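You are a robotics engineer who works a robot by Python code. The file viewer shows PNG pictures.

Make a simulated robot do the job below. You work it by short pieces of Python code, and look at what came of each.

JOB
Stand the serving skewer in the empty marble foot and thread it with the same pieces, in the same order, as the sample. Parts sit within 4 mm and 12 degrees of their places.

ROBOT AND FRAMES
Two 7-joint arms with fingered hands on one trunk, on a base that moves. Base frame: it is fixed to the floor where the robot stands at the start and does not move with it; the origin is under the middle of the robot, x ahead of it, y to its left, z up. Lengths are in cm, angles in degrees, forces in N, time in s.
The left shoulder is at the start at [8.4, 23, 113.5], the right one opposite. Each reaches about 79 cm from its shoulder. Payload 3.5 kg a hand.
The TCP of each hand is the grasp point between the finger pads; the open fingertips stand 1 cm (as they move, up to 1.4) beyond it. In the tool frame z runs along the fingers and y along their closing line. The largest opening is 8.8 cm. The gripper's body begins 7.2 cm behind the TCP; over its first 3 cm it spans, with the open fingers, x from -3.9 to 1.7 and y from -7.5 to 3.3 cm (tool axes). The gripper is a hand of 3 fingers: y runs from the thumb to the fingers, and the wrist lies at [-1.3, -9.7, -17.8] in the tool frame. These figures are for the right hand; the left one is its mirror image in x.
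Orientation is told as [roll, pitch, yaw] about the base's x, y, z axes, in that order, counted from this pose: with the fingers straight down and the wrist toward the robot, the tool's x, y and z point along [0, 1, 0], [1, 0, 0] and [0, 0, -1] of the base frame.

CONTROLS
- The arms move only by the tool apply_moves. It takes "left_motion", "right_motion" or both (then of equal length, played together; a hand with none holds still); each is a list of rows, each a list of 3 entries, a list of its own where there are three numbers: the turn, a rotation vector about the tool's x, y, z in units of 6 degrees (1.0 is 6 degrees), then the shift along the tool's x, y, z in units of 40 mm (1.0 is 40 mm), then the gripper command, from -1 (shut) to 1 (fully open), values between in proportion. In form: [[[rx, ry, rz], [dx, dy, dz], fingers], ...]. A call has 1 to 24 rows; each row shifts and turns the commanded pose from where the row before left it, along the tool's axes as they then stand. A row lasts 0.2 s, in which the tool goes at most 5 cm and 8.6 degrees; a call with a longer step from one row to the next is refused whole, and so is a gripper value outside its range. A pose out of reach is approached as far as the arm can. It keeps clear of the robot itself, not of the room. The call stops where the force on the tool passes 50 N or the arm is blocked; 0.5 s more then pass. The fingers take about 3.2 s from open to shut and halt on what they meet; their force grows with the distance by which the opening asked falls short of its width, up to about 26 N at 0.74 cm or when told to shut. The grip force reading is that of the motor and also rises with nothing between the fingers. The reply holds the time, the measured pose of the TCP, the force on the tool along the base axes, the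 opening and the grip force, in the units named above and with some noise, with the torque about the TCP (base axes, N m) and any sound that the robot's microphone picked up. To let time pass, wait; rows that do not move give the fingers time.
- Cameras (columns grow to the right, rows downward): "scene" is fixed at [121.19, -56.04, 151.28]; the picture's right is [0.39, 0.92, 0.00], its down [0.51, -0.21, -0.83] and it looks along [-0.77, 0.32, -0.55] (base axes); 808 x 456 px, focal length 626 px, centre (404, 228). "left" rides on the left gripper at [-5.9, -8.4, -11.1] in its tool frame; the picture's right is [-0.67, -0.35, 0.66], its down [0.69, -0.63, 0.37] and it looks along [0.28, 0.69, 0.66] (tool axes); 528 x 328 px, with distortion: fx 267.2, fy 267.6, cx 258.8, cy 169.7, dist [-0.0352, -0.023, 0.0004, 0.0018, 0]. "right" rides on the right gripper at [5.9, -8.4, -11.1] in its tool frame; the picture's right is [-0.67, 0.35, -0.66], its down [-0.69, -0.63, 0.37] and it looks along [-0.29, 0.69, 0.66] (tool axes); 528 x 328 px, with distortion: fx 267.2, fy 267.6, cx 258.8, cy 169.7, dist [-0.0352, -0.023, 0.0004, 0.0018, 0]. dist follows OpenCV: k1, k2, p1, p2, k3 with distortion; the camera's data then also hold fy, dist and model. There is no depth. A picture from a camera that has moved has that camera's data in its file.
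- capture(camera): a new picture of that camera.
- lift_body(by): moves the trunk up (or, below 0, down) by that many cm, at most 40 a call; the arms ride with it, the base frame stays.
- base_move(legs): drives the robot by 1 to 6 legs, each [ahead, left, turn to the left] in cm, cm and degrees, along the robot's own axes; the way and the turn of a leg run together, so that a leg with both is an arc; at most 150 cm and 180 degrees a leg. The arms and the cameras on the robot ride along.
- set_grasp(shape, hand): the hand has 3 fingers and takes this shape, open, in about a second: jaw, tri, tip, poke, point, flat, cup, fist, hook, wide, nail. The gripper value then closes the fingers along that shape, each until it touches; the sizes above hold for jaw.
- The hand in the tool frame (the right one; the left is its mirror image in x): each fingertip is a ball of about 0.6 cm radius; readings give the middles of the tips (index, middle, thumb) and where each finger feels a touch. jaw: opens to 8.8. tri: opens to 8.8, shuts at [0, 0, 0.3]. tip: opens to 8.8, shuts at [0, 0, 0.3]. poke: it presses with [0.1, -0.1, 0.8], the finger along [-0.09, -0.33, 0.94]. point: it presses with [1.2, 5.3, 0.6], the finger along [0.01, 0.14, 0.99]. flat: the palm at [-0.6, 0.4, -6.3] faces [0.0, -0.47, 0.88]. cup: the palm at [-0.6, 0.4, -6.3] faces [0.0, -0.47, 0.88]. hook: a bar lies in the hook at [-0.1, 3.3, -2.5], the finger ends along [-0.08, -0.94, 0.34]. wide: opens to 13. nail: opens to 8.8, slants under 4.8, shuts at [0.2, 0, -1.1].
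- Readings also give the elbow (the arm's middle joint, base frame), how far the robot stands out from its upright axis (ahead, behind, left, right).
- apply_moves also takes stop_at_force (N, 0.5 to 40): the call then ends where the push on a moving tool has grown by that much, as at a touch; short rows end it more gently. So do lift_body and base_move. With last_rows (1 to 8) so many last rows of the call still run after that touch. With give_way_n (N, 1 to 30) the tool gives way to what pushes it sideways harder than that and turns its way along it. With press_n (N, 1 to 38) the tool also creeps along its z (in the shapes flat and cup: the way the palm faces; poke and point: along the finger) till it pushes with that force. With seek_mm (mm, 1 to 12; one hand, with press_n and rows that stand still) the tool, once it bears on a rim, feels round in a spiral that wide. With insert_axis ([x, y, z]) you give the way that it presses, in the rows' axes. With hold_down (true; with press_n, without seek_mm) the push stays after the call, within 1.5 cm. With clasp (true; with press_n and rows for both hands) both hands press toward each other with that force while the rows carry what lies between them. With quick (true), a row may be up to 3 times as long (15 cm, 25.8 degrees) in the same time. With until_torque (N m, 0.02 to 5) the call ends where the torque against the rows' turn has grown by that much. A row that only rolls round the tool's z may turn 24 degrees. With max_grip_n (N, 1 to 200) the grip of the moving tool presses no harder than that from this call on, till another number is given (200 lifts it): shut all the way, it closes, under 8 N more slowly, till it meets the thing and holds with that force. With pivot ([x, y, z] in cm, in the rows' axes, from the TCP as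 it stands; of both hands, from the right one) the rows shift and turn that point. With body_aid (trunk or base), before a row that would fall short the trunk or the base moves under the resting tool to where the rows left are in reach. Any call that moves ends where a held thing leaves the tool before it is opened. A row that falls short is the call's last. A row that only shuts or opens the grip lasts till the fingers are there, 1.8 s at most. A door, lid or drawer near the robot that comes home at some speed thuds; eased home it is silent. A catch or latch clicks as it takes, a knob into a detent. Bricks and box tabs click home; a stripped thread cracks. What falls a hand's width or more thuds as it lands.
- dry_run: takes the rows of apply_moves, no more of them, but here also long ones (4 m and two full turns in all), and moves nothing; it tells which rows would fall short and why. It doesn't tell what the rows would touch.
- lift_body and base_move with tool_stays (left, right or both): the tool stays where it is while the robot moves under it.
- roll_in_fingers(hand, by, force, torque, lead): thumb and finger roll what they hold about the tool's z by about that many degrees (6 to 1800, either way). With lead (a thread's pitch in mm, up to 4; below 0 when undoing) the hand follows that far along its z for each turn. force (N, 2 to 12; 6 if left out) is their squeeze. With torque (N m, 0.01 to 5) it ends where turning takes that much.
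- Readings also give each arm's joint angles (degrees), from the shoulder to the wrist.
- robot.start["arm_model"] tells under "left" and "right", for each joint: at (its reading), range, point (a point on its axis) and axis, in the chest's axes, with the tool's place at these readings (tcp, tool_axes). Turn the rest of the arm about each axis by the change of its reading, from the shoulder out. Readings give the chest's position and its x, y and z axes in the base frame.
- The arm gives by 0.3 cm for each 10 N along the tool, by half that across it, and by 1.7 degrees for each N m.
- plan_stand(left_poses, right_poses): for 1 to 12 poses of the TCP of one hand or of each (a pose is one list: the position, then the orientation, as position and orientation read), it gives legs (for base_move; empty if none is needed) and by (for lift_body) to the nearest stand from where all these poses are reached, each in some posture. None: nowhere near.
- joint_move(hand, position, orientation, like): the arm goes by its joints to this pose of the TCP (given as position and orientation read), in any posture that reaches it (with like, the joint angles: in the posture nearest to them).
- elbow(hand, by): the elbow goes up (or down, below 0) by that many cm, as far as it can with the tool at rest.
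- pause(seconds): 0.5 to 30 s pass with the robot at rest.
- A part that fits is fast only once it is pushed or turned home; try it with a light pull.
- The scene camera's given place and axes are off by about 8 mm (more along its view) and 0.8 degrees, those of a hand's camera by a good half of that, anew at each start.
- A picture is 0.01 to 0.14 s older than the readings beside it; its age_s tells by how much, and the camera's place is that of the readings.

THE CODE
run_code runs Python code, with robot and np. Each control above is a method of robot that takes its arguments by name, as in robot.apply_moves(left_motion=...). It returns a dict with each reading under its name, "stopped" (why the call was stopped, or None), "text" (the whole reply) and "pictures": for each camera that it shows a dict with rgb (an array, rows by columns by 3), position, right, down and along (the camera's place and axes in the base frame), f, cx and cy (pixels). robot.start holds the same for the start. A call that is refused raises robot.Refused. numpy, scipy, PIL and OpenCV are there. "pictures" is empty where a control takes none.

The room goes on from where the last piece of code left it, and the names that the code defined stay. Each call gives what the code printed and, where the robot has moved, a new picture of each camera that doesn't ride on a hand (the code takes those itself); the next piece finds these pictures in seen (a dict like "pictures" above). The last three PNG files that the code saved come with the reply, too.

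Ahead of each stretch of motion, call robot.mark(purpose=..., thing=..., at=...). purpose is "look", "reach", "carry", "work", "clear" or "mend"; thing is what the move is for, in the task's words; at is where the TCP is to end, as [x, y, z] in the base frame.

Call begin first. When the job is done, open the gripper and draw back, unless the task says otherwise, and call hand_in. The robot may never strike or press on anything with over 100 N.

Request:
begin()

```text
The code runs in /workdir/runs/start0.
time_s: 0.0
left_position: [49.76, -3.61, 119.15]
left_orientation: [0.1, 0.2, -0.1]
left_ft_force: [0.7, 0.2, 0.2]
left_ft_torque: [0.01, -0.01, 0.0]
left_grip_width: 8.77
left_finger_force: 0.1
left_shape: jaw
left_fingertips: [[-0.49, 4.89, 0.19], [0.97, 5.01, 0.26], [-0.01, -5.04, 0.14]]
left_joint angles: [135.6, 39.3, -79.3, 86.7, 125.8, -107.9, 111.7]
left_elbow: [32.44, 25.0, 132.31]
right_position: [31.36, -41.95, 110.98]
right_orientation: [0.1, 0.1, 0.0]
right_ft_force: [-0.3, 0.0, -0.7]
right_ft_torque: [-0.01, 0.02, 0.0]
right_grip_width: 8.75
right_finger_force: 0.2
right_shape: jaw
right_fingertips: [[0.47, 4.91, 0.19], [-0.91, 4.95, 0.26], [-0.05, -5.08, 0.06]]
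right_joint angles: [-41.3, 83.1, 89.5, 128.7, 133.7, -104.6, 60.0]
right_elbow: [-0.55, -53.39, 113.94]
trunk travel left (down, up): [-19.0, 26.4]
robot x, y, heading: [0.18, 0.23, -0.1]
stands out: [56.2, 23.0, 31.1, 60.6]
chest position: [2.73, -0.14, 111.12]
chest axes: [[0.9826, 0.0003, -0.1859], [0.0, 1.0, 0.0016], [0.1859, -0.0016, 0.9826]]
at 0 s; pictures: scene
```

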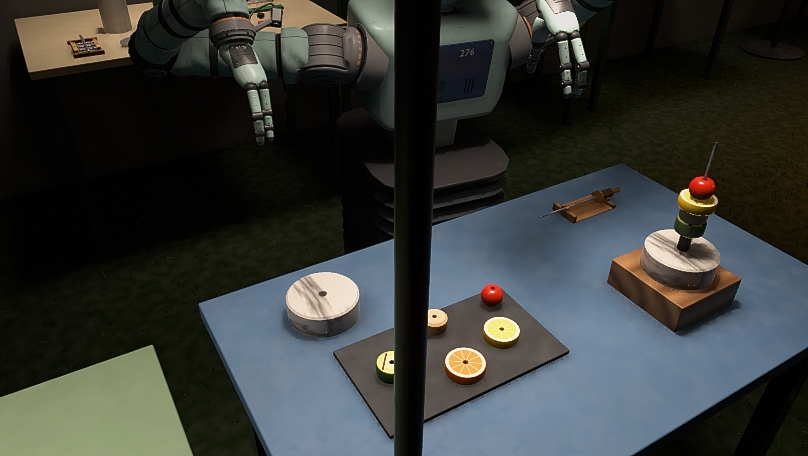

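```python
from PIL import Image
import cv2, json
print({k:v for k,v in robot.start.items() if k not in('pictures','text')})
P={}
for c in ['scene','left','right']:
    r=robot.capture(camera=c)
    p=r['pictures'][c]; P[c]=p
    print(c,{k:v for k,v in p.items() if k!='rgb'})
def save(a,n,s=1,box=None):
    im=Image.fromarray(np.asarray(a).astype(np.uint8))
    if box: im=im.crop(box)
    if s!=1: im=im.resize((int(im.width*s),int(im.height*s)),Image.BICUBIC)
    im.save(n)
save(P['scene']['rgb'],'s.png',4,(520,130,780,340))
save(P['left']['rgb'],'l.png',2)
save(P['right']['rgb'],'r.png',2)
```

```text
{'stopped': None, 'time_s': 0.0, 'left_position': [49.76, -3.61, 119.15], 'left_orientation': [0.1, 0.2, -0.1], 'left_ft_force': [0.7, 0.2, 0.2], 'left_ft_torque': [0.01, -0.01, 0.0], 'left_grip_width': 8.77, 'left_finger_force': 0.1, 'left_shape': 'jaw', 'left_fingertips': [[-0.49, 4.89, 0.19], [0.97, 5.01, 0.26], [-0.01, -5.04, 0.14]], 'left_joint angles': [135.6, 39.3, -79.3, 86.7, 125.8, -107.9, 111.7], 'left_elbow': [32.44, 25.0, 132.31], 'right_position': [31.36, -41.95, 110.98], 'right_orientation': [0.1, 0.1, 0.0], 'right_ft_force': [-0.3, 0.0, -0.7], 'right_ft_torque': [-0.01, 0.02, 0.0], 'right_grip_width': 8.75, 'right_finger_force': 0.2, 'right_shape': 'jaw', 'right_fingertips': [[0.47, 4.91, 0.19], [-0.91, 4.95, 0.26], [-0.05, -5.08, 0.06]], 'right_joint angles': [-41.3, 83.1, 89.5, 128.7, 133.7, -104.6, 60.0], 'right_elbow': [-0.55, -53.39, 113.94], 'trunk travel left (down, up)': [-19.0, 26.4], 'robot x, y, heading': [0.18, 0.23, -0.1], 'stands out': [56.2, 23.0, 31.1, 60.6], 'chest position': [2.73, -0.14, 111.12], 'chest axes': [[0.9826, 0.0003, -0.1859], [0.0, 1.0, 0.0016], [0.1859, -0.0016, 0.9826]], 'arm_model': {'left': {'at': [135.55, 39.32, -79.3, 86.71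, 125.75, -107.85, 111.71], 'range': [[-66.0, 170.0], [-23.0, 147.0], [-147.0, 147.0], [2.0, 144.0], [-164.0, 164.0], [-164.0, 164.0], [-172.0, 172.0]], 'point': [[3.72, 17.48, 0.05], [5.11, 23.22, 3.31], [10.95, 24.71, 10.03], [24.95, 25.35, 26.04], [28.29, 17.08, 29.56], [31.46, -1.87, 32.52], [35.53, -1.88, 28.82]], 'axis': [[0.0004, -0.9558, -0.294], [-0.7156, -0.2056, 0.6676], [-0.6469, -0.1655, -0.7444], [0.7521, 0.0229, -0.6587], [-0.163, 0.9748, -0.1521], [-0.9108, 0.3201, -0.2607], [-0.7408, 0.0018, 0.6718]], 'slides': [False, False, False, False, False, False, False], 'tcp': [44.3, -3.18, 16.87], 'tool_axes': [[0.0004, 1.0, -0.0023], [0.9823, 0.0, 0.1873], [0.1873, -0.0023, -0.9823]]}, 'right': {'at': [-41.29, 83.12, 89.49, 128.74, 133.67, -104.61, 60.03], 'range': [[-66.0, 170.0], [-23.0, 147.0], [-147.0, 147.0], [2.0, 144.0], [-164.0, 164.0], [-164.0, 164.0], [-172.0, 172.0]], 'point': [[3.71, -17.12, 0.11], [2.39, -23.71, 0.59], [-0.04, -32.41, 0.39], [-3.96, -53.24, 2.16], [2.4, -51.58, 9.14], [14.89, -42.71, 21.11], [18.96, -42.71, 17.42]], 'axis': [[-0.001, -0.9549, 0.2971], [-0.7528, 0.1962, 0.6283], [-0.2693, -0.9628, -0.022], [-0.7475, 0.1946, 0.6352], [0.6422, 0.4563, 0.6159], [0.8746, -0.432, 0.2203], [0.7405, -0.0013, -0.672]], 'slides': [False, False, False, False, False, False, False], 'tcp': [27.73, -41.47, 5.45], 'tool_axes': [[-0.0001, 1.0, -0.0021], [0.9824, 0.0005, 0.1869], [0.1869, -0.002, -0.9824]]}}}
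scene {'position': array([121.19, -56.04, 151.28]), 'right': array([0.3867, 0.9222, 0.    ]), 'down': array([ 0.5098, -0.2138, -0.8333]), 'along': array([-0.7685,  0.3222, -0.5528]), 'f': 626.4, 'cx': 404.0, 'cy': 228.0, 'age_s': 0.115}
left {'position': array([ 41.28,  -9.34, 130.3 ]), 'right': array([-0.3486, -0.6698, -0.6557]), 'down': array([-0.63  ,  0.6854, -0.3653]), 'along': array([ 0.694 ,  0.2857, -0.6608]), 'f': 267.2, 'cx': 258.8, 'cy': 169.7, 'fy': 267.6, 'dist': array([-0.0352, -0.023 ,  0.0004,  0.0018,  0.    ]), 'model': 'radial', 'age_s': 0.117}
right {'position': array([ 22.78, -35.94, 122.26]), 'right': array([ 0.3499, -0.6694,  0.6553]), 'down': array([-0.6293, -0.6862, -0.3649]), 'along': array([ 0.694 , -0.2848, -0.6613]), 'f': 267.2, 'cx': 258.8, 'cy': 169.7, 'fy': 267.6, 'dist': array([-0.0352, -0.023 ,  0.0004,  0.0018,  0.    ]), 'model': 'radial', 'age_s': 0.111}
at 0 s; pictures: s.png, l.png, r.png
```

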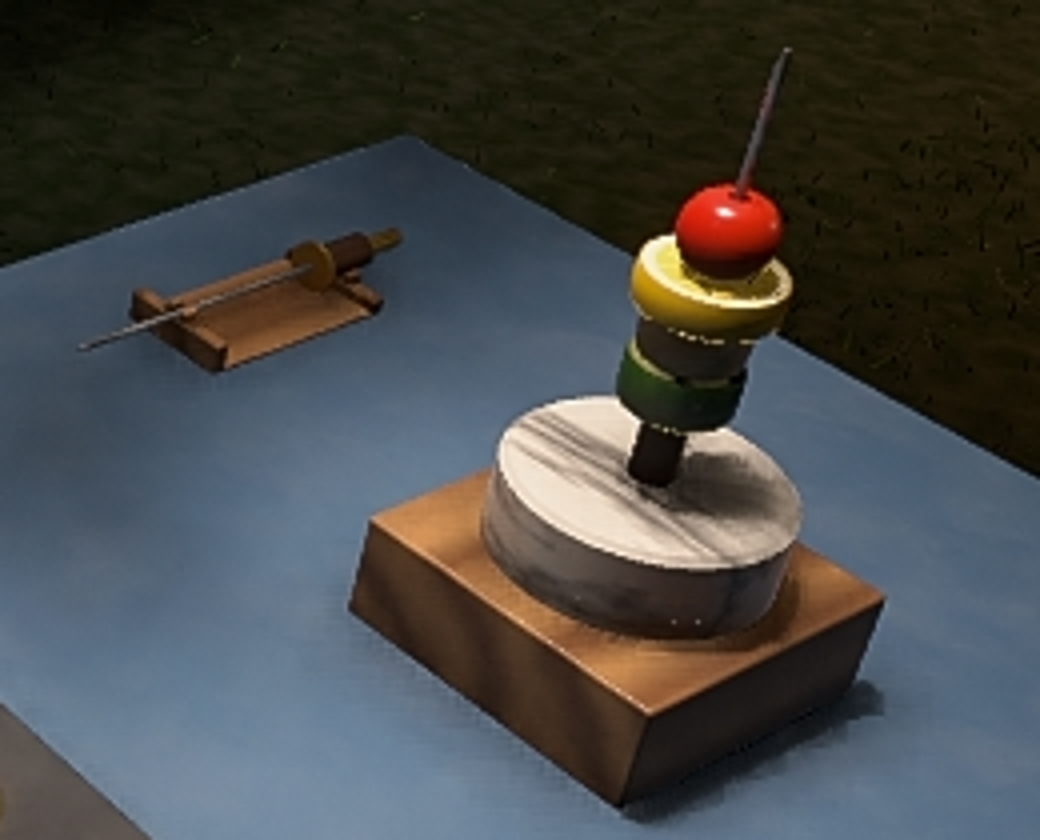

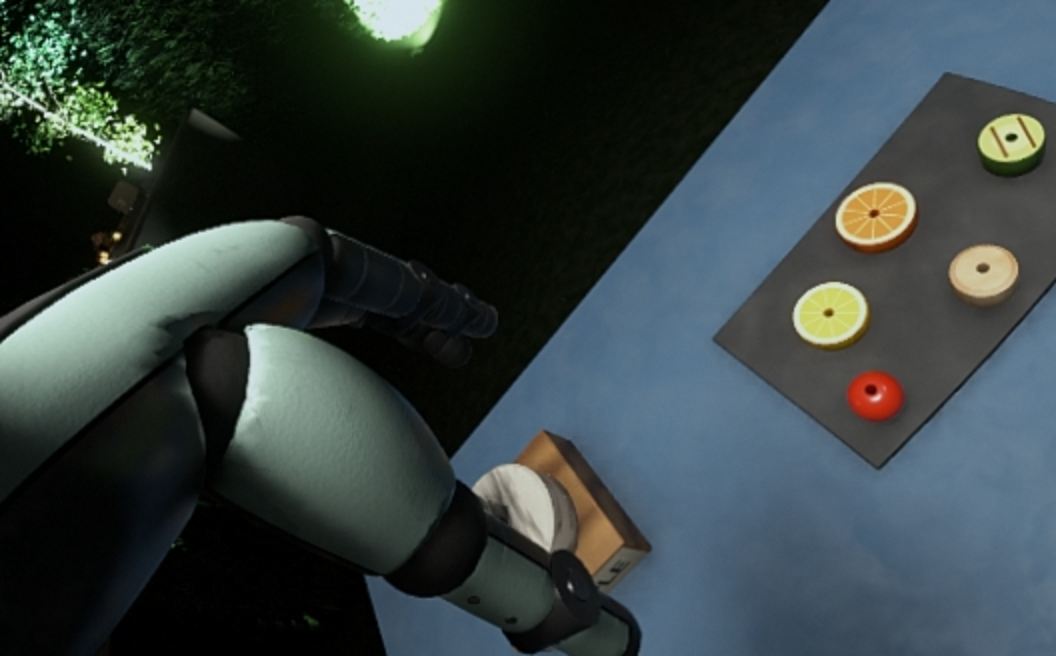

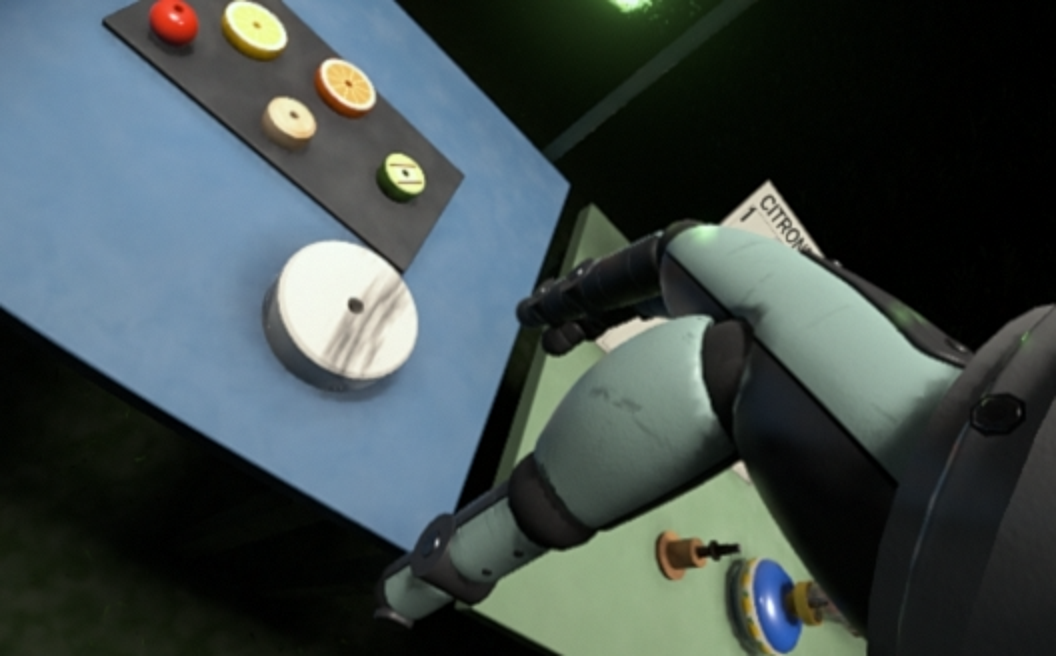

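```python
def stack(cam,n=8):
    ims=[];
    for i in range(n):
        p=robot.capture(camera=cam)['pictures'][cam]; ims.append(p['rgb'].astype(float))
    q=dict(p); q['rgb']=np.mean(ims,0); return q
S0=stack('scene'); L0=stack('left'); R0=stack('right')
def gam(a,g=0.6): return 255*(np.clip(a,0,255)/255)**g
save(gam(S0['rgb']),'a.png',8,(640,130,760,290))
save(gam(S0['rgb']),'b.png',11,(530,170,630,235))
save(gam(S0['rgb'],.8),'c.png',4,(270,255,580,445))
```

```text
at 0 s; pictures: a.png, b.png, c.png
```

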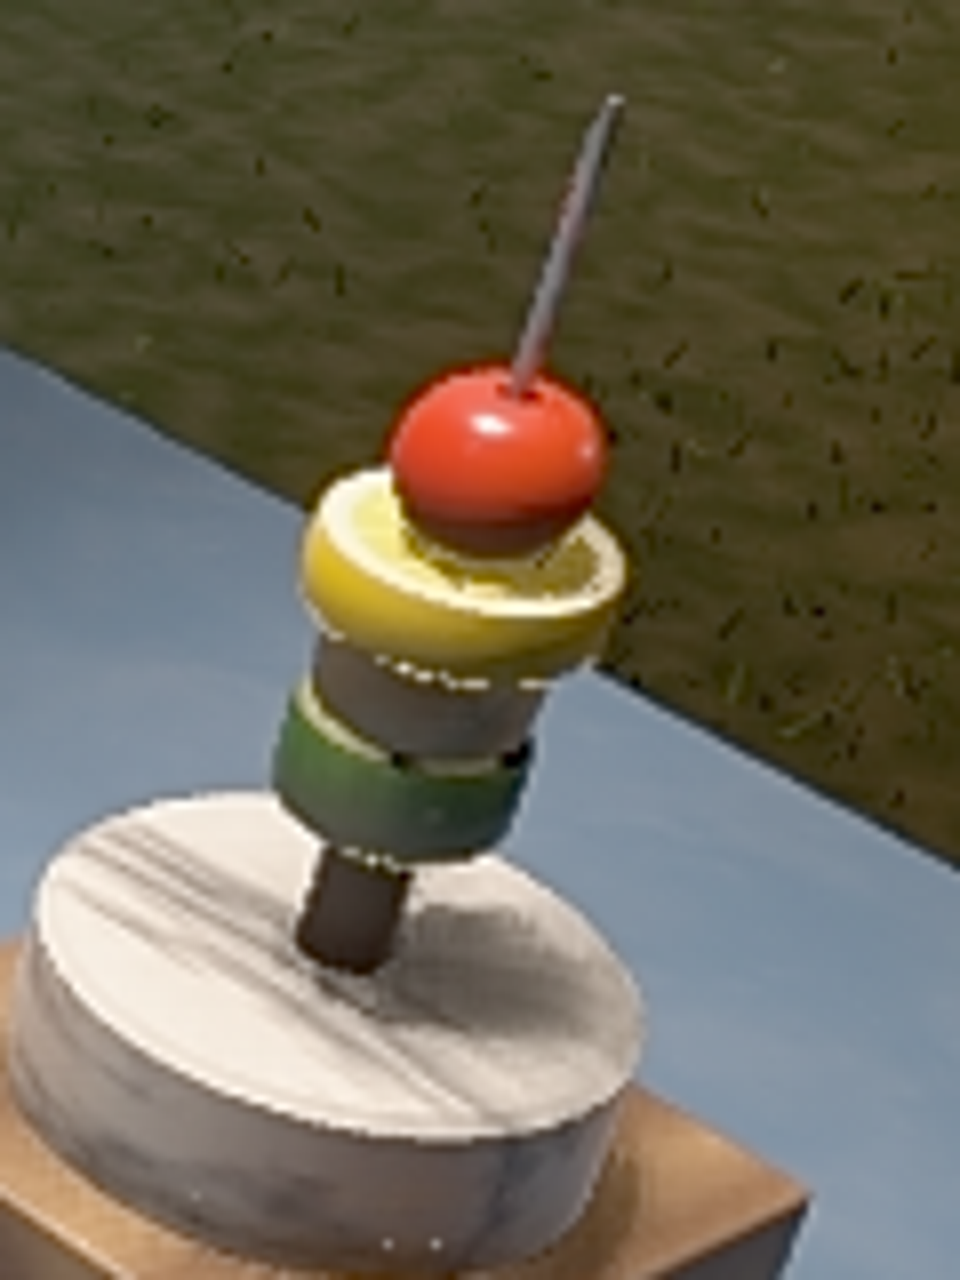

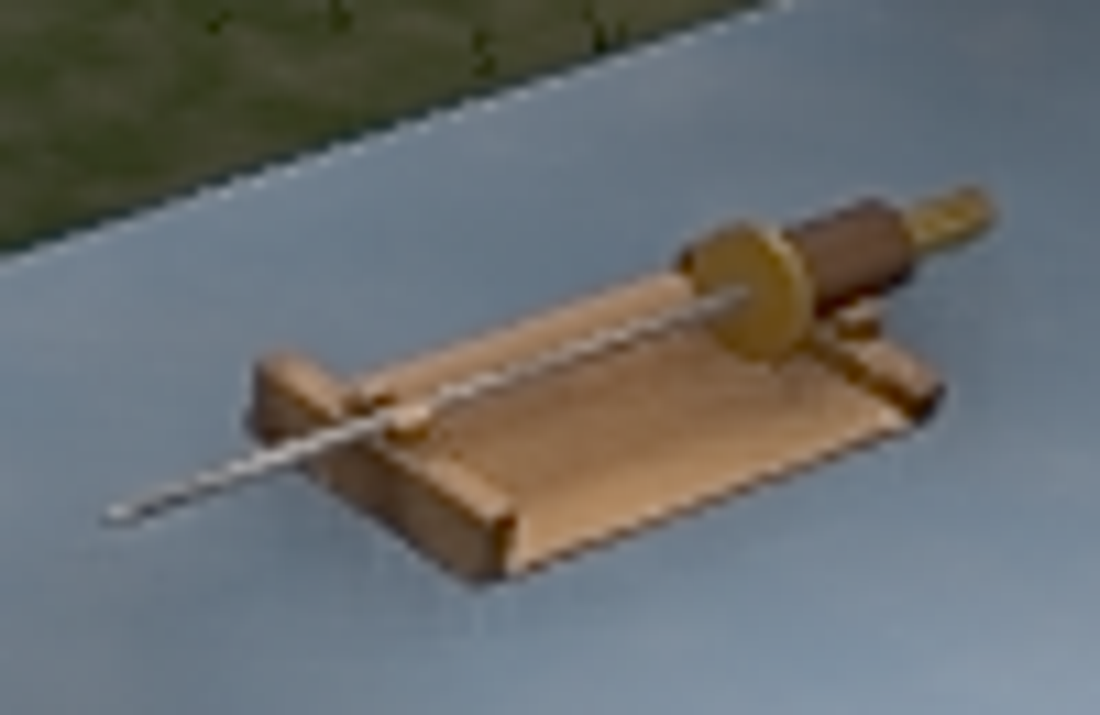

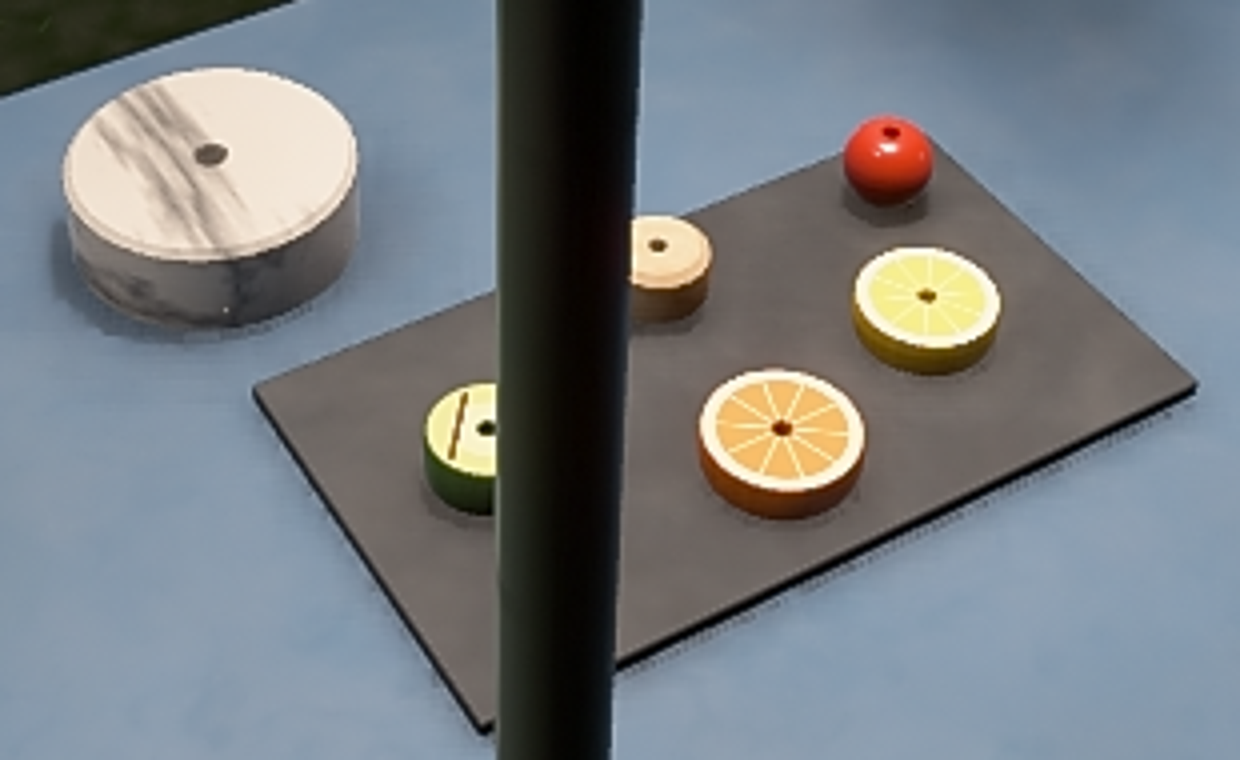

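```python
from scipy.spatial.transform import Rotation as Rot
from scipy.optimize import least_squares
np.set_printoptions(precision=2,suppress=True,linewidth=150)
def camR(p): return np.array([p['right'],p['down'],p['along']]).T
def Kof(p): return np.array([[p['f'],0,p['cx']],[0,p.get('fy',p['f']),p['cy']],[0,0,1.]])
def ray(p,uv):
    d=p.get('dist')
    x=cv2.undistortPoints(np.array(uv,float).reshape(1,1,2),Kof(p),None if d is None else np.array(d,float)).ravel()
    v=camR(p)@np.array([x[0],x[1],1]); return v/np.linalg.norm(v)
def proj(p,X):
    X=np.atleast_2d(X); c=(X-p['position'])@camR(p)
    x=c[:,0]/c[:,2]; y=c[:,1]/c[:,2]
    d=p.get('dist')
    if d is not None:
        r2=x*x+y*y; k=1+d[0]*r2+d[1]*r2*r2+d[4]*r2**3
        x,y=x*k+2*d[2]*x*y+d[3]*(r2+2*x*x), y*k+d[2]*(r2+2*y*y)+2*d[3]*x*y
    return np.c_[p['f']*x+p['cx'],p.get('fy',p['f'])*y+p['cy']].squeeze()
def onz(p,uv,z):
    v=ray(p,uv); return p['position']+v*(z-p['position'][2])/v[2]
def tri(obs):
    A=np.zeros((3,3));b=np.zeros(3)
    for p,uv in obs:
        v=ray(p,uv);M=np.eye(3)-np.outer(v,v);A+=M;b+=M@p['position']
    X=np.linalg.solve(A,b)
    return X,[np.round(proj(p,X)-uv,1) for p,uv in obs]
def blob(p,uv,r=5,ch=0):
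    a=p['rgb'][...,ch].astype(float); u,v=uv
    for it in range(4):
        yy,xx=np.mgrid[:a.shape[0],:a.shape[1]]
        m=(xx-u)**2+(yy-v)**2<=r*r
        vals=a[m]; lo=vals.min(); hi=np.percentile(vals,70)
        w=np.clip((lo+0.75*(hi-lo)-vals)/(0.5*(hi-lo)),0,1)
        u=(w*xx[m]).sum()/w.sum(); v=(w*yy[m]).sum()/w.sum()
    return np.array([u,v])
g={'foot':{'S':(322.5,293),'R':(177.5,152)},
'zuc':{'S':(391.2,361.6),'L':(505,68.5),'R':(202.7,86.5)},
'mush':{'S':(434,316),'L':(491,134),'R':(146.5,57)},
'ora':{'S':(465,361.5),'L':(436.7,106.5),'R':(174,41.5)},
'lem':{'S':(501.4,328.5),'L':(414,156),'R':(128,12)},
'tom':{'S':(492.4,287.5),'L':(435,194.7),'R':(88,3.5)}}
C0={'S':S0,'L':L0,'R':R0}
OBS={}
for k,d in g.items():
    OBS[k]={c:(blob(C0[c],uv,6 if k=='foot' else (3 if (k=='zuc' and c=='S') or k=='tom' else 4.5))) for c,uv in d.items()}
    if k=='zuc': OBS[k]['S']=np.array(d['S'])
    print(k,OBS[k],tri([(C0[c],uv) for c,uv in OBS[k].items()]))
    if 'L' in d: print('   LR',tri([(C0[c],OBS[k][c]) for c in 'LR']))
save(gam(L0['rgb'],.8),'a.png',5,(340,20,528,250))
save(gam(R0['rgb'],.8),'b.png',5,(40,0,300,210))
```

```text
foot {'S': array([322.14, 293.27]), 'R': array([177.29, 152.5 ])} (array([ 47.18, -38.  ,  89.43]), [array([ 4.4, -1. ]), array([2.9, 3.9])])
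zuc {'S': array([391.2, 361.6]), 'L': array([505.27,  68.34]), 'R': array([202.22,  86.05])} (array([ 63.31, -33.01,  88.08]), [array([ 4.5, -2. ]), array([-0.3,  0.7]), array([2.5, 3.5])])
   LR (array([ 62.72, -32.45,  88.95]), [array([0.2, 1.5]), array([ 1.2, -0.2])])
mush {'S': array([433.98, 315.96]), 'L': array([490.98, 133.71]), 'R': array([146.43,  57.07])} (array([ 57.45, -23.85,  88.53]), [array([ 3.6, -2. ]), array([0.3, 0.1]), array([2. , 3.5])])
   LR (array([ 57.12, -23.52,  89.21]), [array([0.1, 0.8]), array([ 0.8, -0.1])])
ora {'S': array([465.04, 361.72]), 'L': array([436.56, 106.38]), 'R': array([173.86,  41.41])} (array([ 66.78, -23.37,  87.58]), [array([ 4. , -2.4]), array([0.2, 0.5]), array([2.1, 3.4])])
   LR (array([ 66.23, -23.02,  88.38]), [array([0.2, 1.1]), array([ 1. , -0.1])])
lem {'S': array([501.38, 328.6 ]), 'L': array([413.92, 156.05]), 'R': array([127.86,  12.18])} (array([ 62.88, -15.34,  87.62]), [array([ 3.4, -2.3]), array([0.7, 0.2]), array([1.7, 3.3])])
   LR (array([ 62.53, -15.13,  88.27]), [array([0.1, 0.8]), array([ 0.8, -0. ])])
tom {'S': array([492.4 , 287.77]), 'L': array([435.2 , 194.68]), 'R': array([88.7 ,  3.96])} (array([ 55.7 , -13.03,  89.27]), [array([ 2.8, -1.9]), array([ 0.8, -0.4]), array([1.2, 3.2])])
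   LR (array([ 55.52, -12.86,  89.78]), [array([0.1, 0.3]), array([ 0.3, -0. ])])
at 0 s; pictures: a.png, b.png
```

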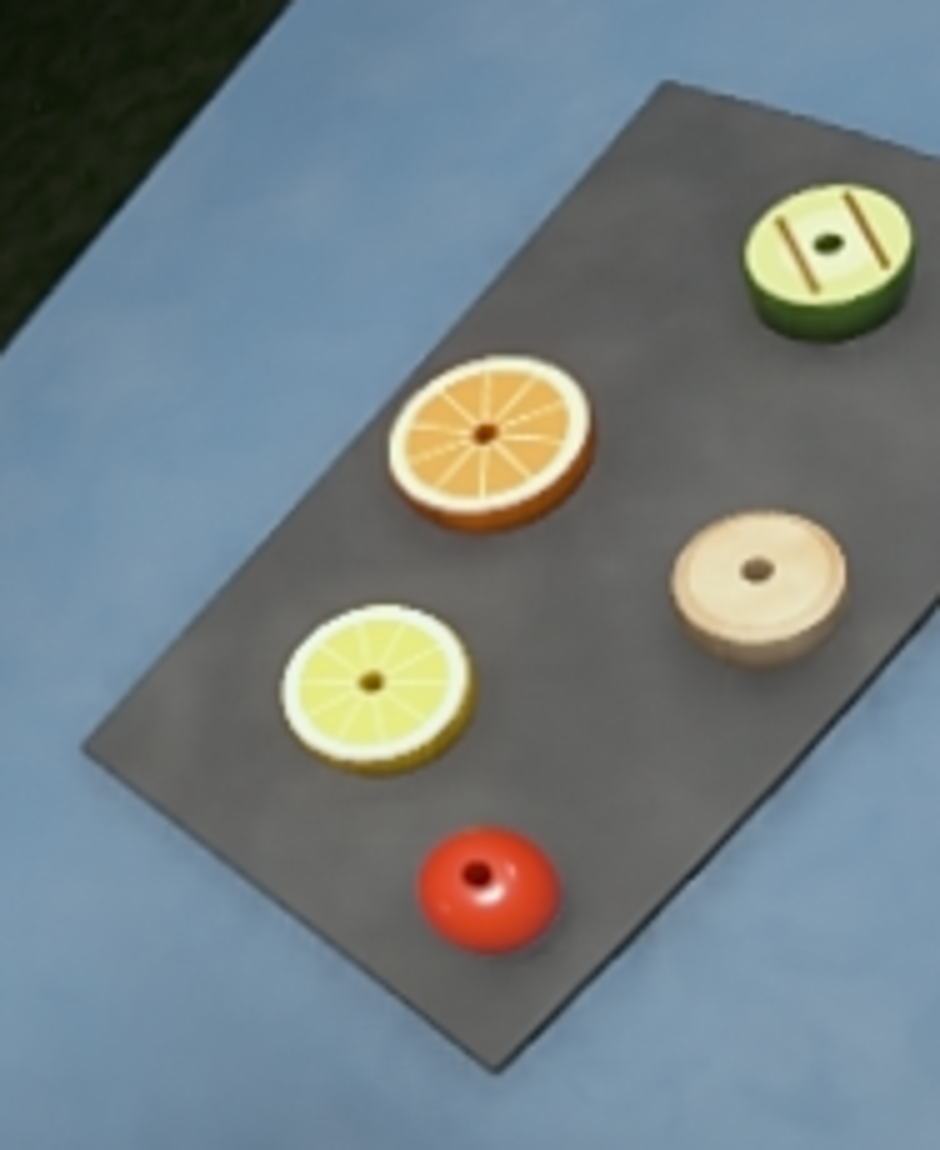

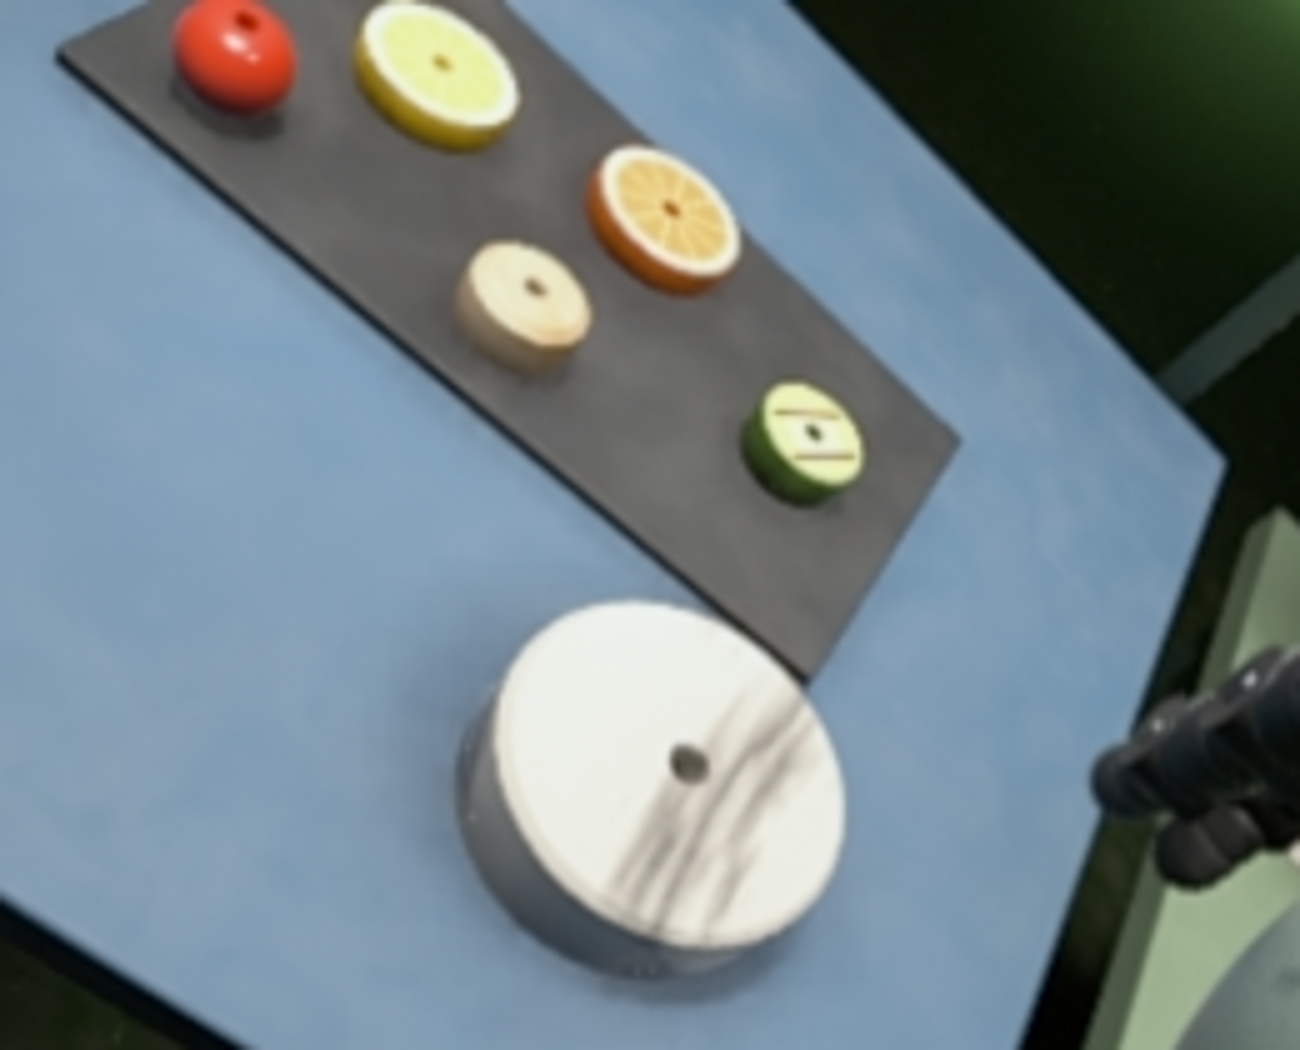

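```python
from PIL import ImageDraw
R00=np.array([[0,1,0],[1,0,0],[0,0,-1.]]).T
def oriR(o): return Rot.from_euler('xyz',o,degrees=True).as_matrix()@R00
def Rori(R): return Rot.from_matrix(R@R00.T).as_euler('xyz',degrees=True)
def view(p,name,box,s,pts=(),g=0.7,lines=(),circ=()):
    im=Image.fromarray(gam(p['rgb'],g).astype(np.uint8)).crop(box)
    im=im.resize((int(im.width*s),int(im.height*s)),Image.BICUBIC); d=ImageDraw.Draw(im)
    f=lambda uv:((uv[0]-box[0]+.5)*s,(uv[1]-box[1]+.5)*s)
    for uv in pts:
        x,y=f(uv); d.line([x-5,y,x+5,y],fill=(255,0,255)); d.line([x,y-5,x,y+5],fill=(255,0,255))
    for l in lines: d.line([f(q) for q in l],fill=(0,255,0))
    for uv,r in circ:
        x,y=f(uv); d.ellipse([x-r*s,y-r*s,x+r*s,y+r*s],outline=(0,255,255))
    if name: im.save(name)
    return im
def hcat(ims,name):
    W=sum(i.width for i in ims);H=max(i.height for i in ims);o=Image.new('RGB',(W,H));x=0
    for i in ims:o.paste(i,(x,0));x+=i.width
    o.save(name)
def tipsW(r,h): return np.array(r[h+'_position'])+np.array(r[h+'_fingertips'])@oriR(r[h+'_orientation']).T
def tipc(p,T,rad=.6): return [(proj(p,t),rad*p['f']/((t-p['position'])@p['along'])) for t in T]
st=robot.start
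r=robot.capture(camera='left'); print(r.keys()); print(r['text'])
hcat([view(S0,None,(230,90,300,160),9,circ=tipc(S0,tipsW(st,'right'))),view(S0,None,(535,40,605,110),9,circ=tipc(S0,tipsW(st,'left')))],'a.png')
hcat([view(L0,None,(180,120,340,328),4,circ=tipc(L0,tipsW(st,'left')),g=.5),view(R0,None,(170,120,330,328),4,circ=tipc(R0,tipsW(st,'right')),g=.5)],'b.png')
```

```text
dict_keys(['stopped', 'text', 'taken', 'pictures'])
taken
at 0 s; pictures: a.png, b.png
```

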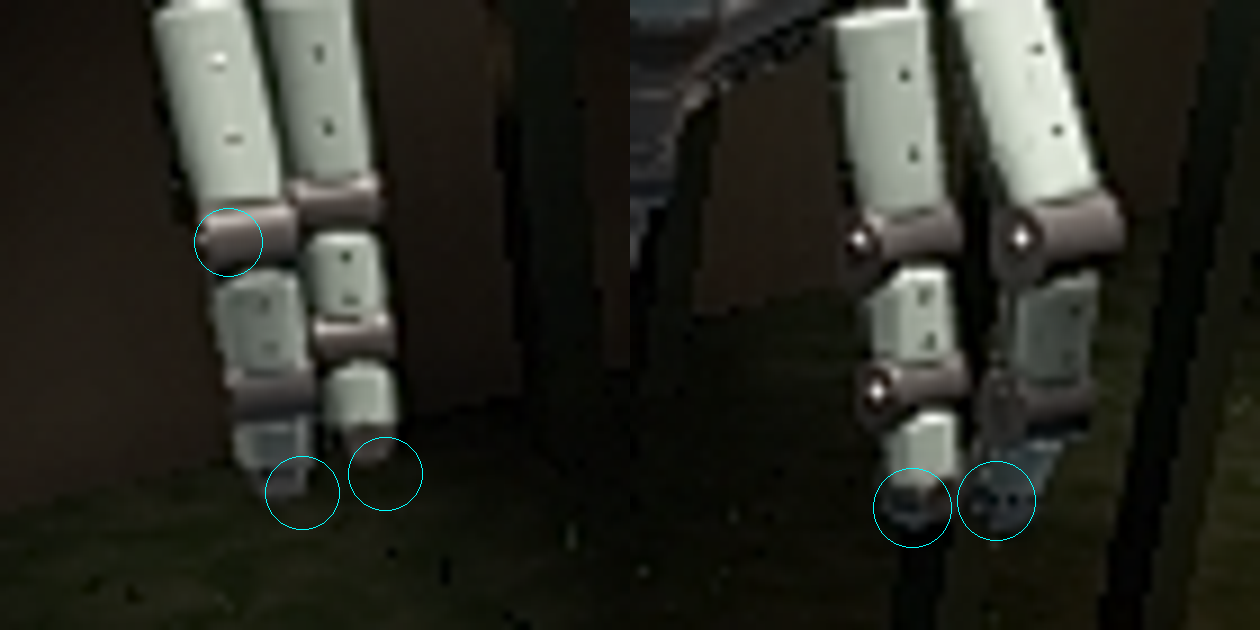

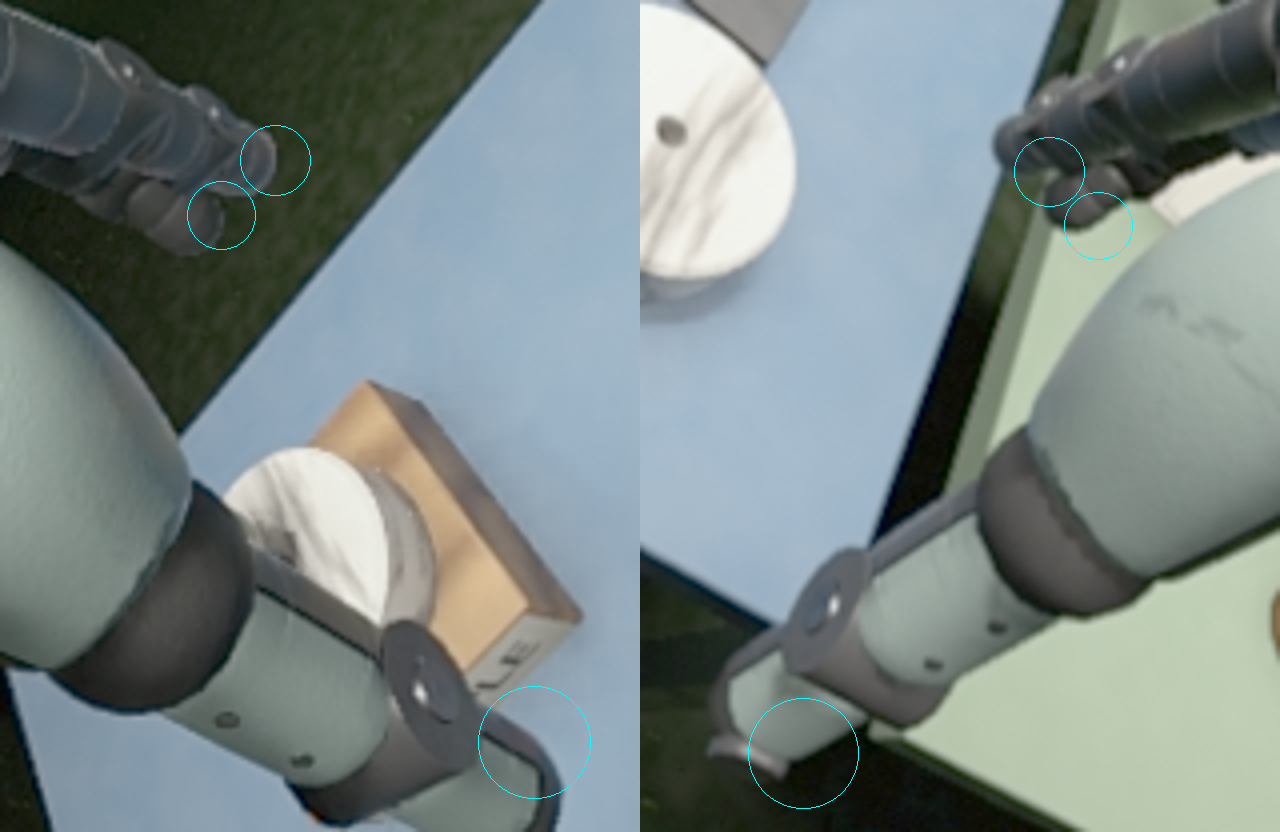

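```python
def zz(X,Y,box,s): return np.array([box[0]+X/s-.5,box[1]+Y/s-.5])
S0['cam']='scene';L0['cam']='left';R0['cam']='right'
CAL={'scene':np.zeros(6),'left':np.zeros(6),'right':np.zeros(6)}
def cor(p,cal=None):
    d=(cal or CAL)[p['cam']]; R=camR(p); U,_,Vt=np.linalg.svd(R); R=U@Vt; q=dict(p)
    q['position']=p['position']+R@d[:3]; R2=R@Rot.from_rotvec(np.radians(d[3:])).as_matrix()
    q['right'],q['down'],q['along']=R2.T; return q
OB=[]  # (pic,name,uv,sigma)
KN=[]  # (pic,X,uv,sigma)
for k,d in OBS.items():
    for c,uv in d.items(): OB.append((C0[c],k,uv,.3))
bs=(270,255);bl=(340,20);br=(40,0)
OB+= [(S0,'bNR',zz(253,387,bs,4),.6),(S0,'bFR',zz(485,730,bs,4),.6),(S0,'bFL',zz(1197,383,bs,4),.6),
 (L0,'bNL',zz(497,1071,bl,5),.6),(L0,'bFL',zz(82,746,bl,5),.6),(L0,'bFR',zz(665,81,bl,5),.6),
 (R0,'bNL',zz(57,52,br,5),.6),(R0,'bNR',zz(808,679,br,5),.6),(R0,'bFR',zz(961,440,br,5),.6),
 (S0,'kFR',zz(650,716,(520,130),4),.6),(L0,'kFR',zz(367,380,(180,120),4),.6),
 (S0,'kNR',zz(371,519,(520,130),4),.6),(L0,'kNR',zz(528,610,(180,120),4),.6),
 (S0,'kNRb',zz(349,607,(520,130),4),.8),(L0,'kNRb',zz(583,617,(180,120),4),.8)]
tl=tipsW(st,'left');tr=tipsW(st,'right')
KN+=[(L0,tl[0],(241,159.5),1.5),(L0,tl[1],(227,175),1.5),(R0,tr[0],(266,155.8),1.5),(R0,tr[1],(278.8,169.5),1.5),
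 (S0,tr[0],zz(365,432,(230,90),9),1.5),(S0,tr[1],zz(280,462,(230,90),9),1.5),(S0,tl[0],zz(920-630,495,(535,40),9),1.5),(S0,tl[1],zz(1002-630,495,(535,40),9),1.5)]
EXTRA=[lambda X:[(X[a][2]-X['bNR'][2])/.03 for a in('bFR','bFL','bNL')]+[(X['kFR'][2]-X['kNR'][2])/.03,(X['lem'][2]-X['ora'][2])/.2]+list((X['kNR'][:2]-X['kNRb'][:2])/.03)]
PT={}
def BA(verbose=True):
    names=sorted({o[1] for o in OB})
    for n in names:
        if n not in PT: PT[n]=tri([(cor(o[0]),o[2]) for o in OB if o[1]==n])[0]
    cams=list(CAL)
    sig={'scene':np.array([.6,.6,1.2,.6,.6,.6]),'left':np.array([.35,.35,.6,.35,.35,.35])}; sig['right']=sig['left']
    def un(x): return {c:x[6*i:6*i+6] for i,c in enumerate(cams)},{n:x[18+3*i:21+3*i] for i,n in enumerate(names)}
    def f(x):
        cal,X=un(x); res=[]; cache={}
        def cc(p):
            if id(p) not in cache: cache[id(p)]=cor(p,cal)
            return cache[id(p)]
        for p,n,uv,s in OB: res+=list((proj(cc(p),X[n])-uv)/s)
        for p,Y,uv,s in KN: res+=list((proj(cc(p),Y)-uv)/s)
        for c in cams: res+=list(cal[c]/sig[c])
        for e in EXTRA: res+=list(e(X))
        return np.array(res)
    x0=np.r_[np.concatenate([CAL[c] for c in cams]),np.concatenate([PT[n] for n in names])]
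    s=least_squares(f,x0); cal,X=un(s.x); CAL.update(cal); PT.update(X)
    sd=np.sqrt(np.diag(np.linalg.inv(s.jac.T@s.jac))); sc,sx=un(sd)
    if verbose:
        print('cost',s.cost,len(s.fun)-len(x0))
        for c in cams: print(c,CAL[c],sc[c])
        for n in names: print(n,PT[n],sx[n])
    return s
s=BA(); print(s.fun)
```

```text
cost 11.090909183692856 48
scene [ 0.01 -0.24  0.85 -0.29  0.25 -0.55] [0.36 0.42 0.31 0.27 0.21 0.16]
left [ 0.44 -0.14  0.61 -0.23  0.1  -0.26] [0.11 0.1  0.17 0.24 0.23 0.18]
right [ 0.25  0.34 -0.35 -0.49  0.43 -0.31] [0.11 0.11 0.21 0.23 0.23 0.17]
bFL [69.24 -7.62 85.66] [0.18 0.15 0.18]
bFR [ 73.37 -37.2   85.64] [0.19 0.14 0.18]
bNL [52.52 -9.92 85.65] [0.15 0.13 0.18]
bNR [ 56.42 -39.39  85.65] [0.18 0.12 0.18]
foot [ 47.35 -38.13  89.05] [0.14 0.09 0.15]
kFR [71.58  9.94 89.92] [0.2  0.19 0.19]
kNR [57.77  8.11 89.92] [0.18 0.17 0.19]
kNRb [57.78  8.11 85.36] [0.18 0.17 0.25]
lem [ 63.02 -15.46  87.37] [0.15 0.1  0.17]
mush [ 57.66 -23.96  88.25] [0.14 0.09 0.16]
ora [ 66.93 -23.48  87.36] [0.16 0.11 0.17]
tom [ 55.88 -13.15  88.98] [0.14 0.1  0.16]
zuc [ 63.51 -33.13  87.85] [0.16 0.11 0.16]
[-0.25  0.05 -0.14 -0.21  0.49 -0.03  0.23  0.11  0.44  0.27  0.27 -0.08  0.08  0.09  0.21  0.17  0.33 -0.12  0.08 -0.23 -0.1   0.31  0.1   0.03
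  0.11 -0.05 -0.04 -0.03 -0.42  0.21 -0.15 -0.31 -0.44 -0.23  0.46 -0.39 -0.83 -0.51  0.14  0.78 -0.07 -0.14  0.49  0.73 -1.01  0.24 -0.18  0.13
  0.65  0.3   0.38 -0.2  -0.07 -0.07 -0.16 -0.09  0.02  0.16  0.15 -0.56  0.25 -0.12  0.13  0.87 -0.03  0.5   0.08 -0.43  0.14 -0.15 -0.41 -0.31
 -0.76  0.58 -0.68 -0.25 -0.52  0.19 -0.3  -0.27  0.01 -0.4   0.71 -0.49  0.42 -0.92  1.24 -0.4   1.02 -0.67  0.29 -0.74  0.7   0.97 -0.58 -1.4
  1.23 -0.88 -0.2   0.31  0.03 -0.04  0.06 -0.16  0.14]
at 0 s; pictures: none, as the robot has not moved
```

```python
Sc,Lc,Rc=cor(S0),cor(L0),cor(R0)
ZT=85.1
print('table',onz(Sc,(199,303),ZT),onz(Sc,zz(412,135,(520,130),4),ZT),onz(Rc,zz(1226,461,br,5),ZT))
print('block',onz(Sc,zz(885,597,(520,130),4),89.92))
c=(PT['kNR']+onz(Sc,zz(885,597,(520,130),4),89.92))/2; print(c)
def onaxis(p,uv,P0,d):
    v=ray(p,uv); A=np.c_[d,-v]; t=np.linalg.lstsq(A,p['position']-P0,rcond=None)[0]
    return P0+d*t[0], np.linalg.norm(P0+d*t[0]-p['position']-v*t[1])
b=(640,130)
for n,q in dict(tip=(617,95),tomtop=(520,388),tomc=(497,462),lemtop=(466,540),hbase=(345,942),footc=(336,966),zuctop=(412,715),zucbot=(395,795)).items():
    X,e=onaxis(Sc,zz(*q,b,8),c,np.array([0,0,1.])); print(n,X,round(e,2),'cm/px',((X-Sc['position'])@Sc['along'])/626.4)
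b=(530,170)
for n,q in dict(a=(480,590),b=(250,432),c=(925,422)).items(): print(n,onz(Sc,zz(*q,b,11),ZT))
A=onz(Sc,zz(480,590,b,11),ZT); print('wall top',onaxis(Sc,zz(490,522,b,11),A,np.array([0,0,1.])))
for z in (87,87.5,88):
    T=onz(Sc,zz(103,519,b,11),z);G=onz(Sc,zz(745,293,b,11),z);H=onz(Sc,zz(890,240,b,11),z);E=onz(Sc,zz(982,207,b,11),z)
    print(z,T,G,H,E,np.linalg.norm(T-G),np.linalg.norm(H-G),np.linalg.norm(E-H))
    print('  wall ends',onz(Sc,zz(505,515,b,11),z-.25),onz(Sc,zz(275,355,b,11),z-.25))
print(((G-Sc['position'])@Sc['along'])/626.4)
view(S0,'a.png',(580,175,630,220),24,g=.55)
```

```text
table [ 37.68 -55.86  85.1 ] [24.09 38.53 85.1 ] [ 91.79 -48.36  85.1 ]
block [69.55 23.74 89.92]
[63.66 15.93 89.92]
tip [ 63.66  15.93 112.53] 0.12 cm/px 0.14065286460700588
tomtop [ 63.66  15.93 106.63] 0.06 cm/px 0.14590136911508889
tomc [ 63.66  15.93 105.08] 0.07 cm/px 0.14728374203532876
lemtop [ 63.66  15.93 103.37] 0.04 cm/px 0.14879875332316472
hbase [63.66 15.93 94.22] 0.07 cm/px 0.15694106181649078
footc [63.66 15.93 93.63] 0.05 cm/px 0.15746499611789488
zuctop [63.66 15.93 99.5 ] 0.01 cm/px 0.15224429861727715
zucbot [63.66 15.93 97.71] 0.13 cm/px 0.15383430269548937
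a [40.5 13.6 85.1]
b [34.59 12.8  85.1 ]
c [38.86 24.44 85.1 ]
wall top (array([40.5, 13.6, 86.5]), np.float64(0.05106847901619196))
87 [38.52  6.86 87.  ] [36.37 21.92 87.  ] [35.8 25.6 87. ] [35.44 27.97 87.  ] 15.209281426442974 3.7237217766750397 2.395856541835612
  wall ends [40.68 13.67 86.75] [34.7  12.98 86.75]
87.5 [39.16  6.38 87.5 ] [37.03 21.31 87.5 ] [36.46 24.96 87.5 ] [36.1  27.32 87.5 ] 15.090481408893917 3.6946357074510505 2.3771424559274945
  wall ends [41.3  13.13 87.25] [35.37 12.45 87.25]
88 [39.8   5.89 88.  ] [37.69 20.71 88.  ] [37.12 24.33 88.  ] [36.77 26.66 88.  ] 14.971681391344871 3.6655496382270427 2.358428370019379
  wall ends [41.92 12.59 87.75] [36.03 11.92 87.75]
0.19663965857604043
at 0 s; pictures: a.png
```

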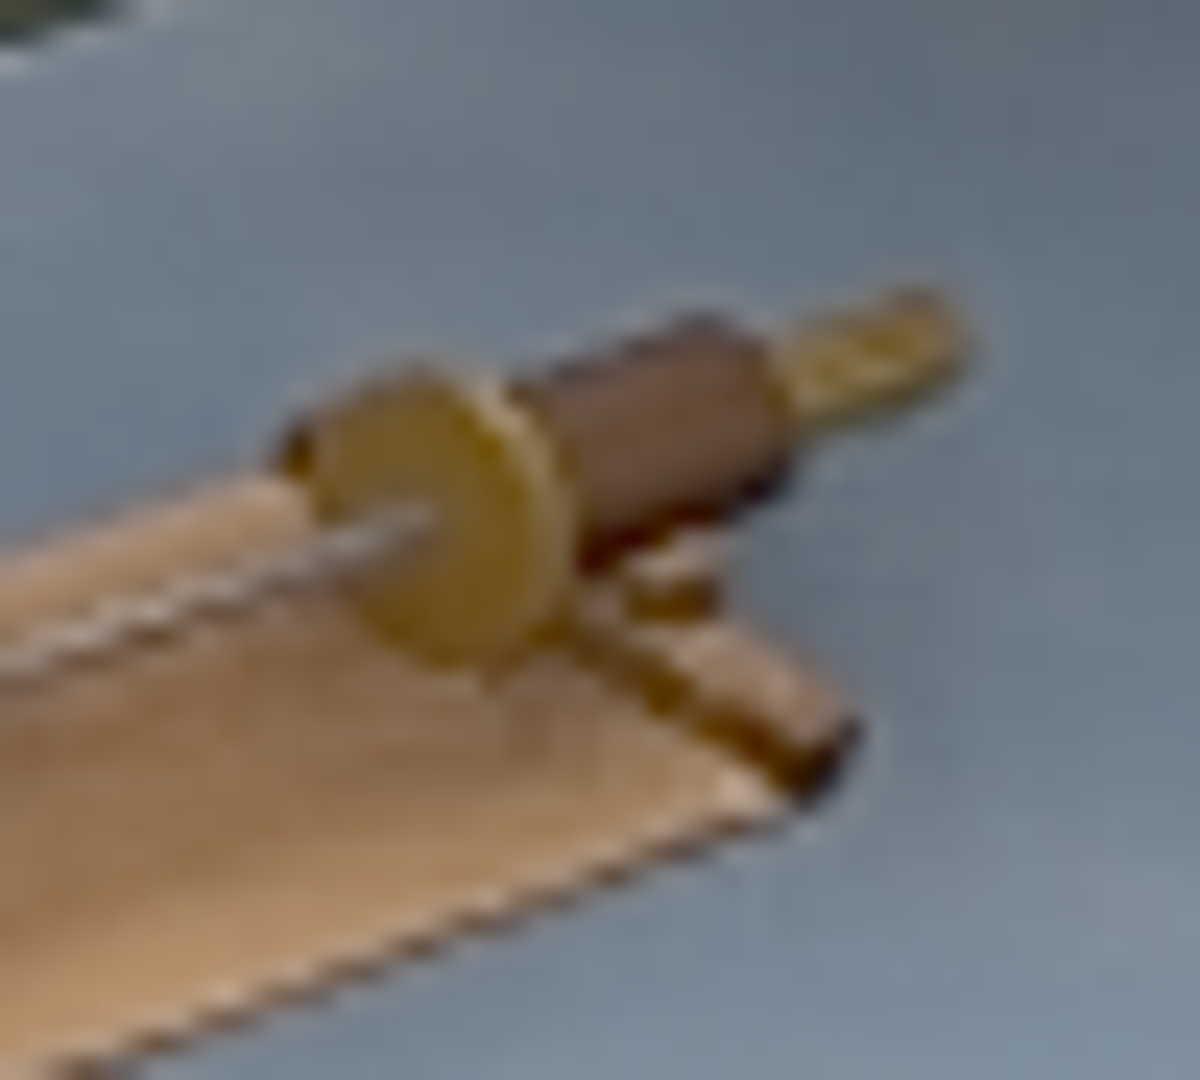

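```python
AM=st['arm_model']
def fk(h,q,r=st,full=False):
    m=AM[h]; R=np.eye(3); t=np.zeros(3); pts=[]
    for i in range(7):
        a=np.array(m['axis'][i]); a/=np.linalg.norm(a); p=np.array(m['point'][i]); pts.append(R@p+t)
        Ri=Rot.from_rotvec(a*np.radians(q[i]-m['at'][i])).as_matrix()
        t=t+R@(p-Ri@p); R=R@Ri
    C=np.array(r['chest axes']).T; c0=np.array(r['chest position'])
    P=c0+C@(R@np.array(m['tcp'])+t); Rt=C@R@np.array(m['tool_axes']).T
    return (P,Rt,[c0+C@p for p in pts]) if full else (P,Rt)
print(fk('right',st['right_joint angles'],full=True))
up=np.array([0,0,1.])
def rz(a): return Rot.from_euler('z',a,degrees=True).as_matrix()
u=np.array([-.141,.99,0]); 
for h in('right','left'):
  for a in (22,):
    Rp=oriR([a,0,8.1]); print(h,a,Rp.T)
    print(robot.plan_stand(**{h+'_poses':[[35.9,23.9,87.2,a,0,8.1]]})['text'])
    for yaw in (-60,-30,-15,0,15,30,60,90):
        print(yaw,robot.plan_stand(**{h+'_poses':[[47.35,-38.13,91,a-90,0,yaw],[47.35,-38.13,95,a-90,0,yaw]]})['text'])
```

```text
(array([ 30.99, -41.62, 111.26]), array([[-0.,  1.,  0.],
       [ 1.,  0.,  0.],
       [ 0.,  0., -1.]]), [array([  6.4 , -17.26, 110.51]), array([  5.19, -23.85, 111.22]), array([  2.76, -32.55, 111.46]), array([ -0.77, -53.38, 113.89]), array([  6.78, -51.74, 119.57]), array([ 21.28, -42.91, 129.03]), array([ 24.59, -42.9 , 124.65])])
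right 22 [[-0.13  0.92  0.37]
 [ 0.99  0.14  0.  ]
 [-0.05  0.37 -0.93]]
legs: []
by: 0.0
-60 legs: []
by: -10.0
-30 legs: []
by: 0.0
-15 legs: []
by: 0.0
0 legs: []
by: 0.0
15 legs: []
by: 0.0
30 legs: []
by: 0.0
60 legs: []
by: 0.0
90 legs: []
by: 0.0
left 22 [[-0.13  0.92  0.37]
 [ 0.99  0.14  0.  ]
 [-0.05  0.37 -0.93]]
legs: []
by: 10.0
-60 legs: [[7.5, -15.0, 0.0]]
by: -10.0
-30 legs: [[0.0, 0.0, -15.0]]
by: -10.0
-15 legs: [[7.5, -7.5, 0.0]]
by: 0.0
0 legs: [[7.5, -7.5, 0.0]]
by: 0.0
15 legs: [[7.5, -7.5, 0.0]]
by: 0.0
30 legs: [[0.0, -15.0, 0.0]]
by: 0.0
60 legs: [[0.0, -22.5, 0.0]]
by: 0.0
90 legs: [[0.0, -37.5, 0.0]]
by: 0.0
at 0 s; pictures: scene
```

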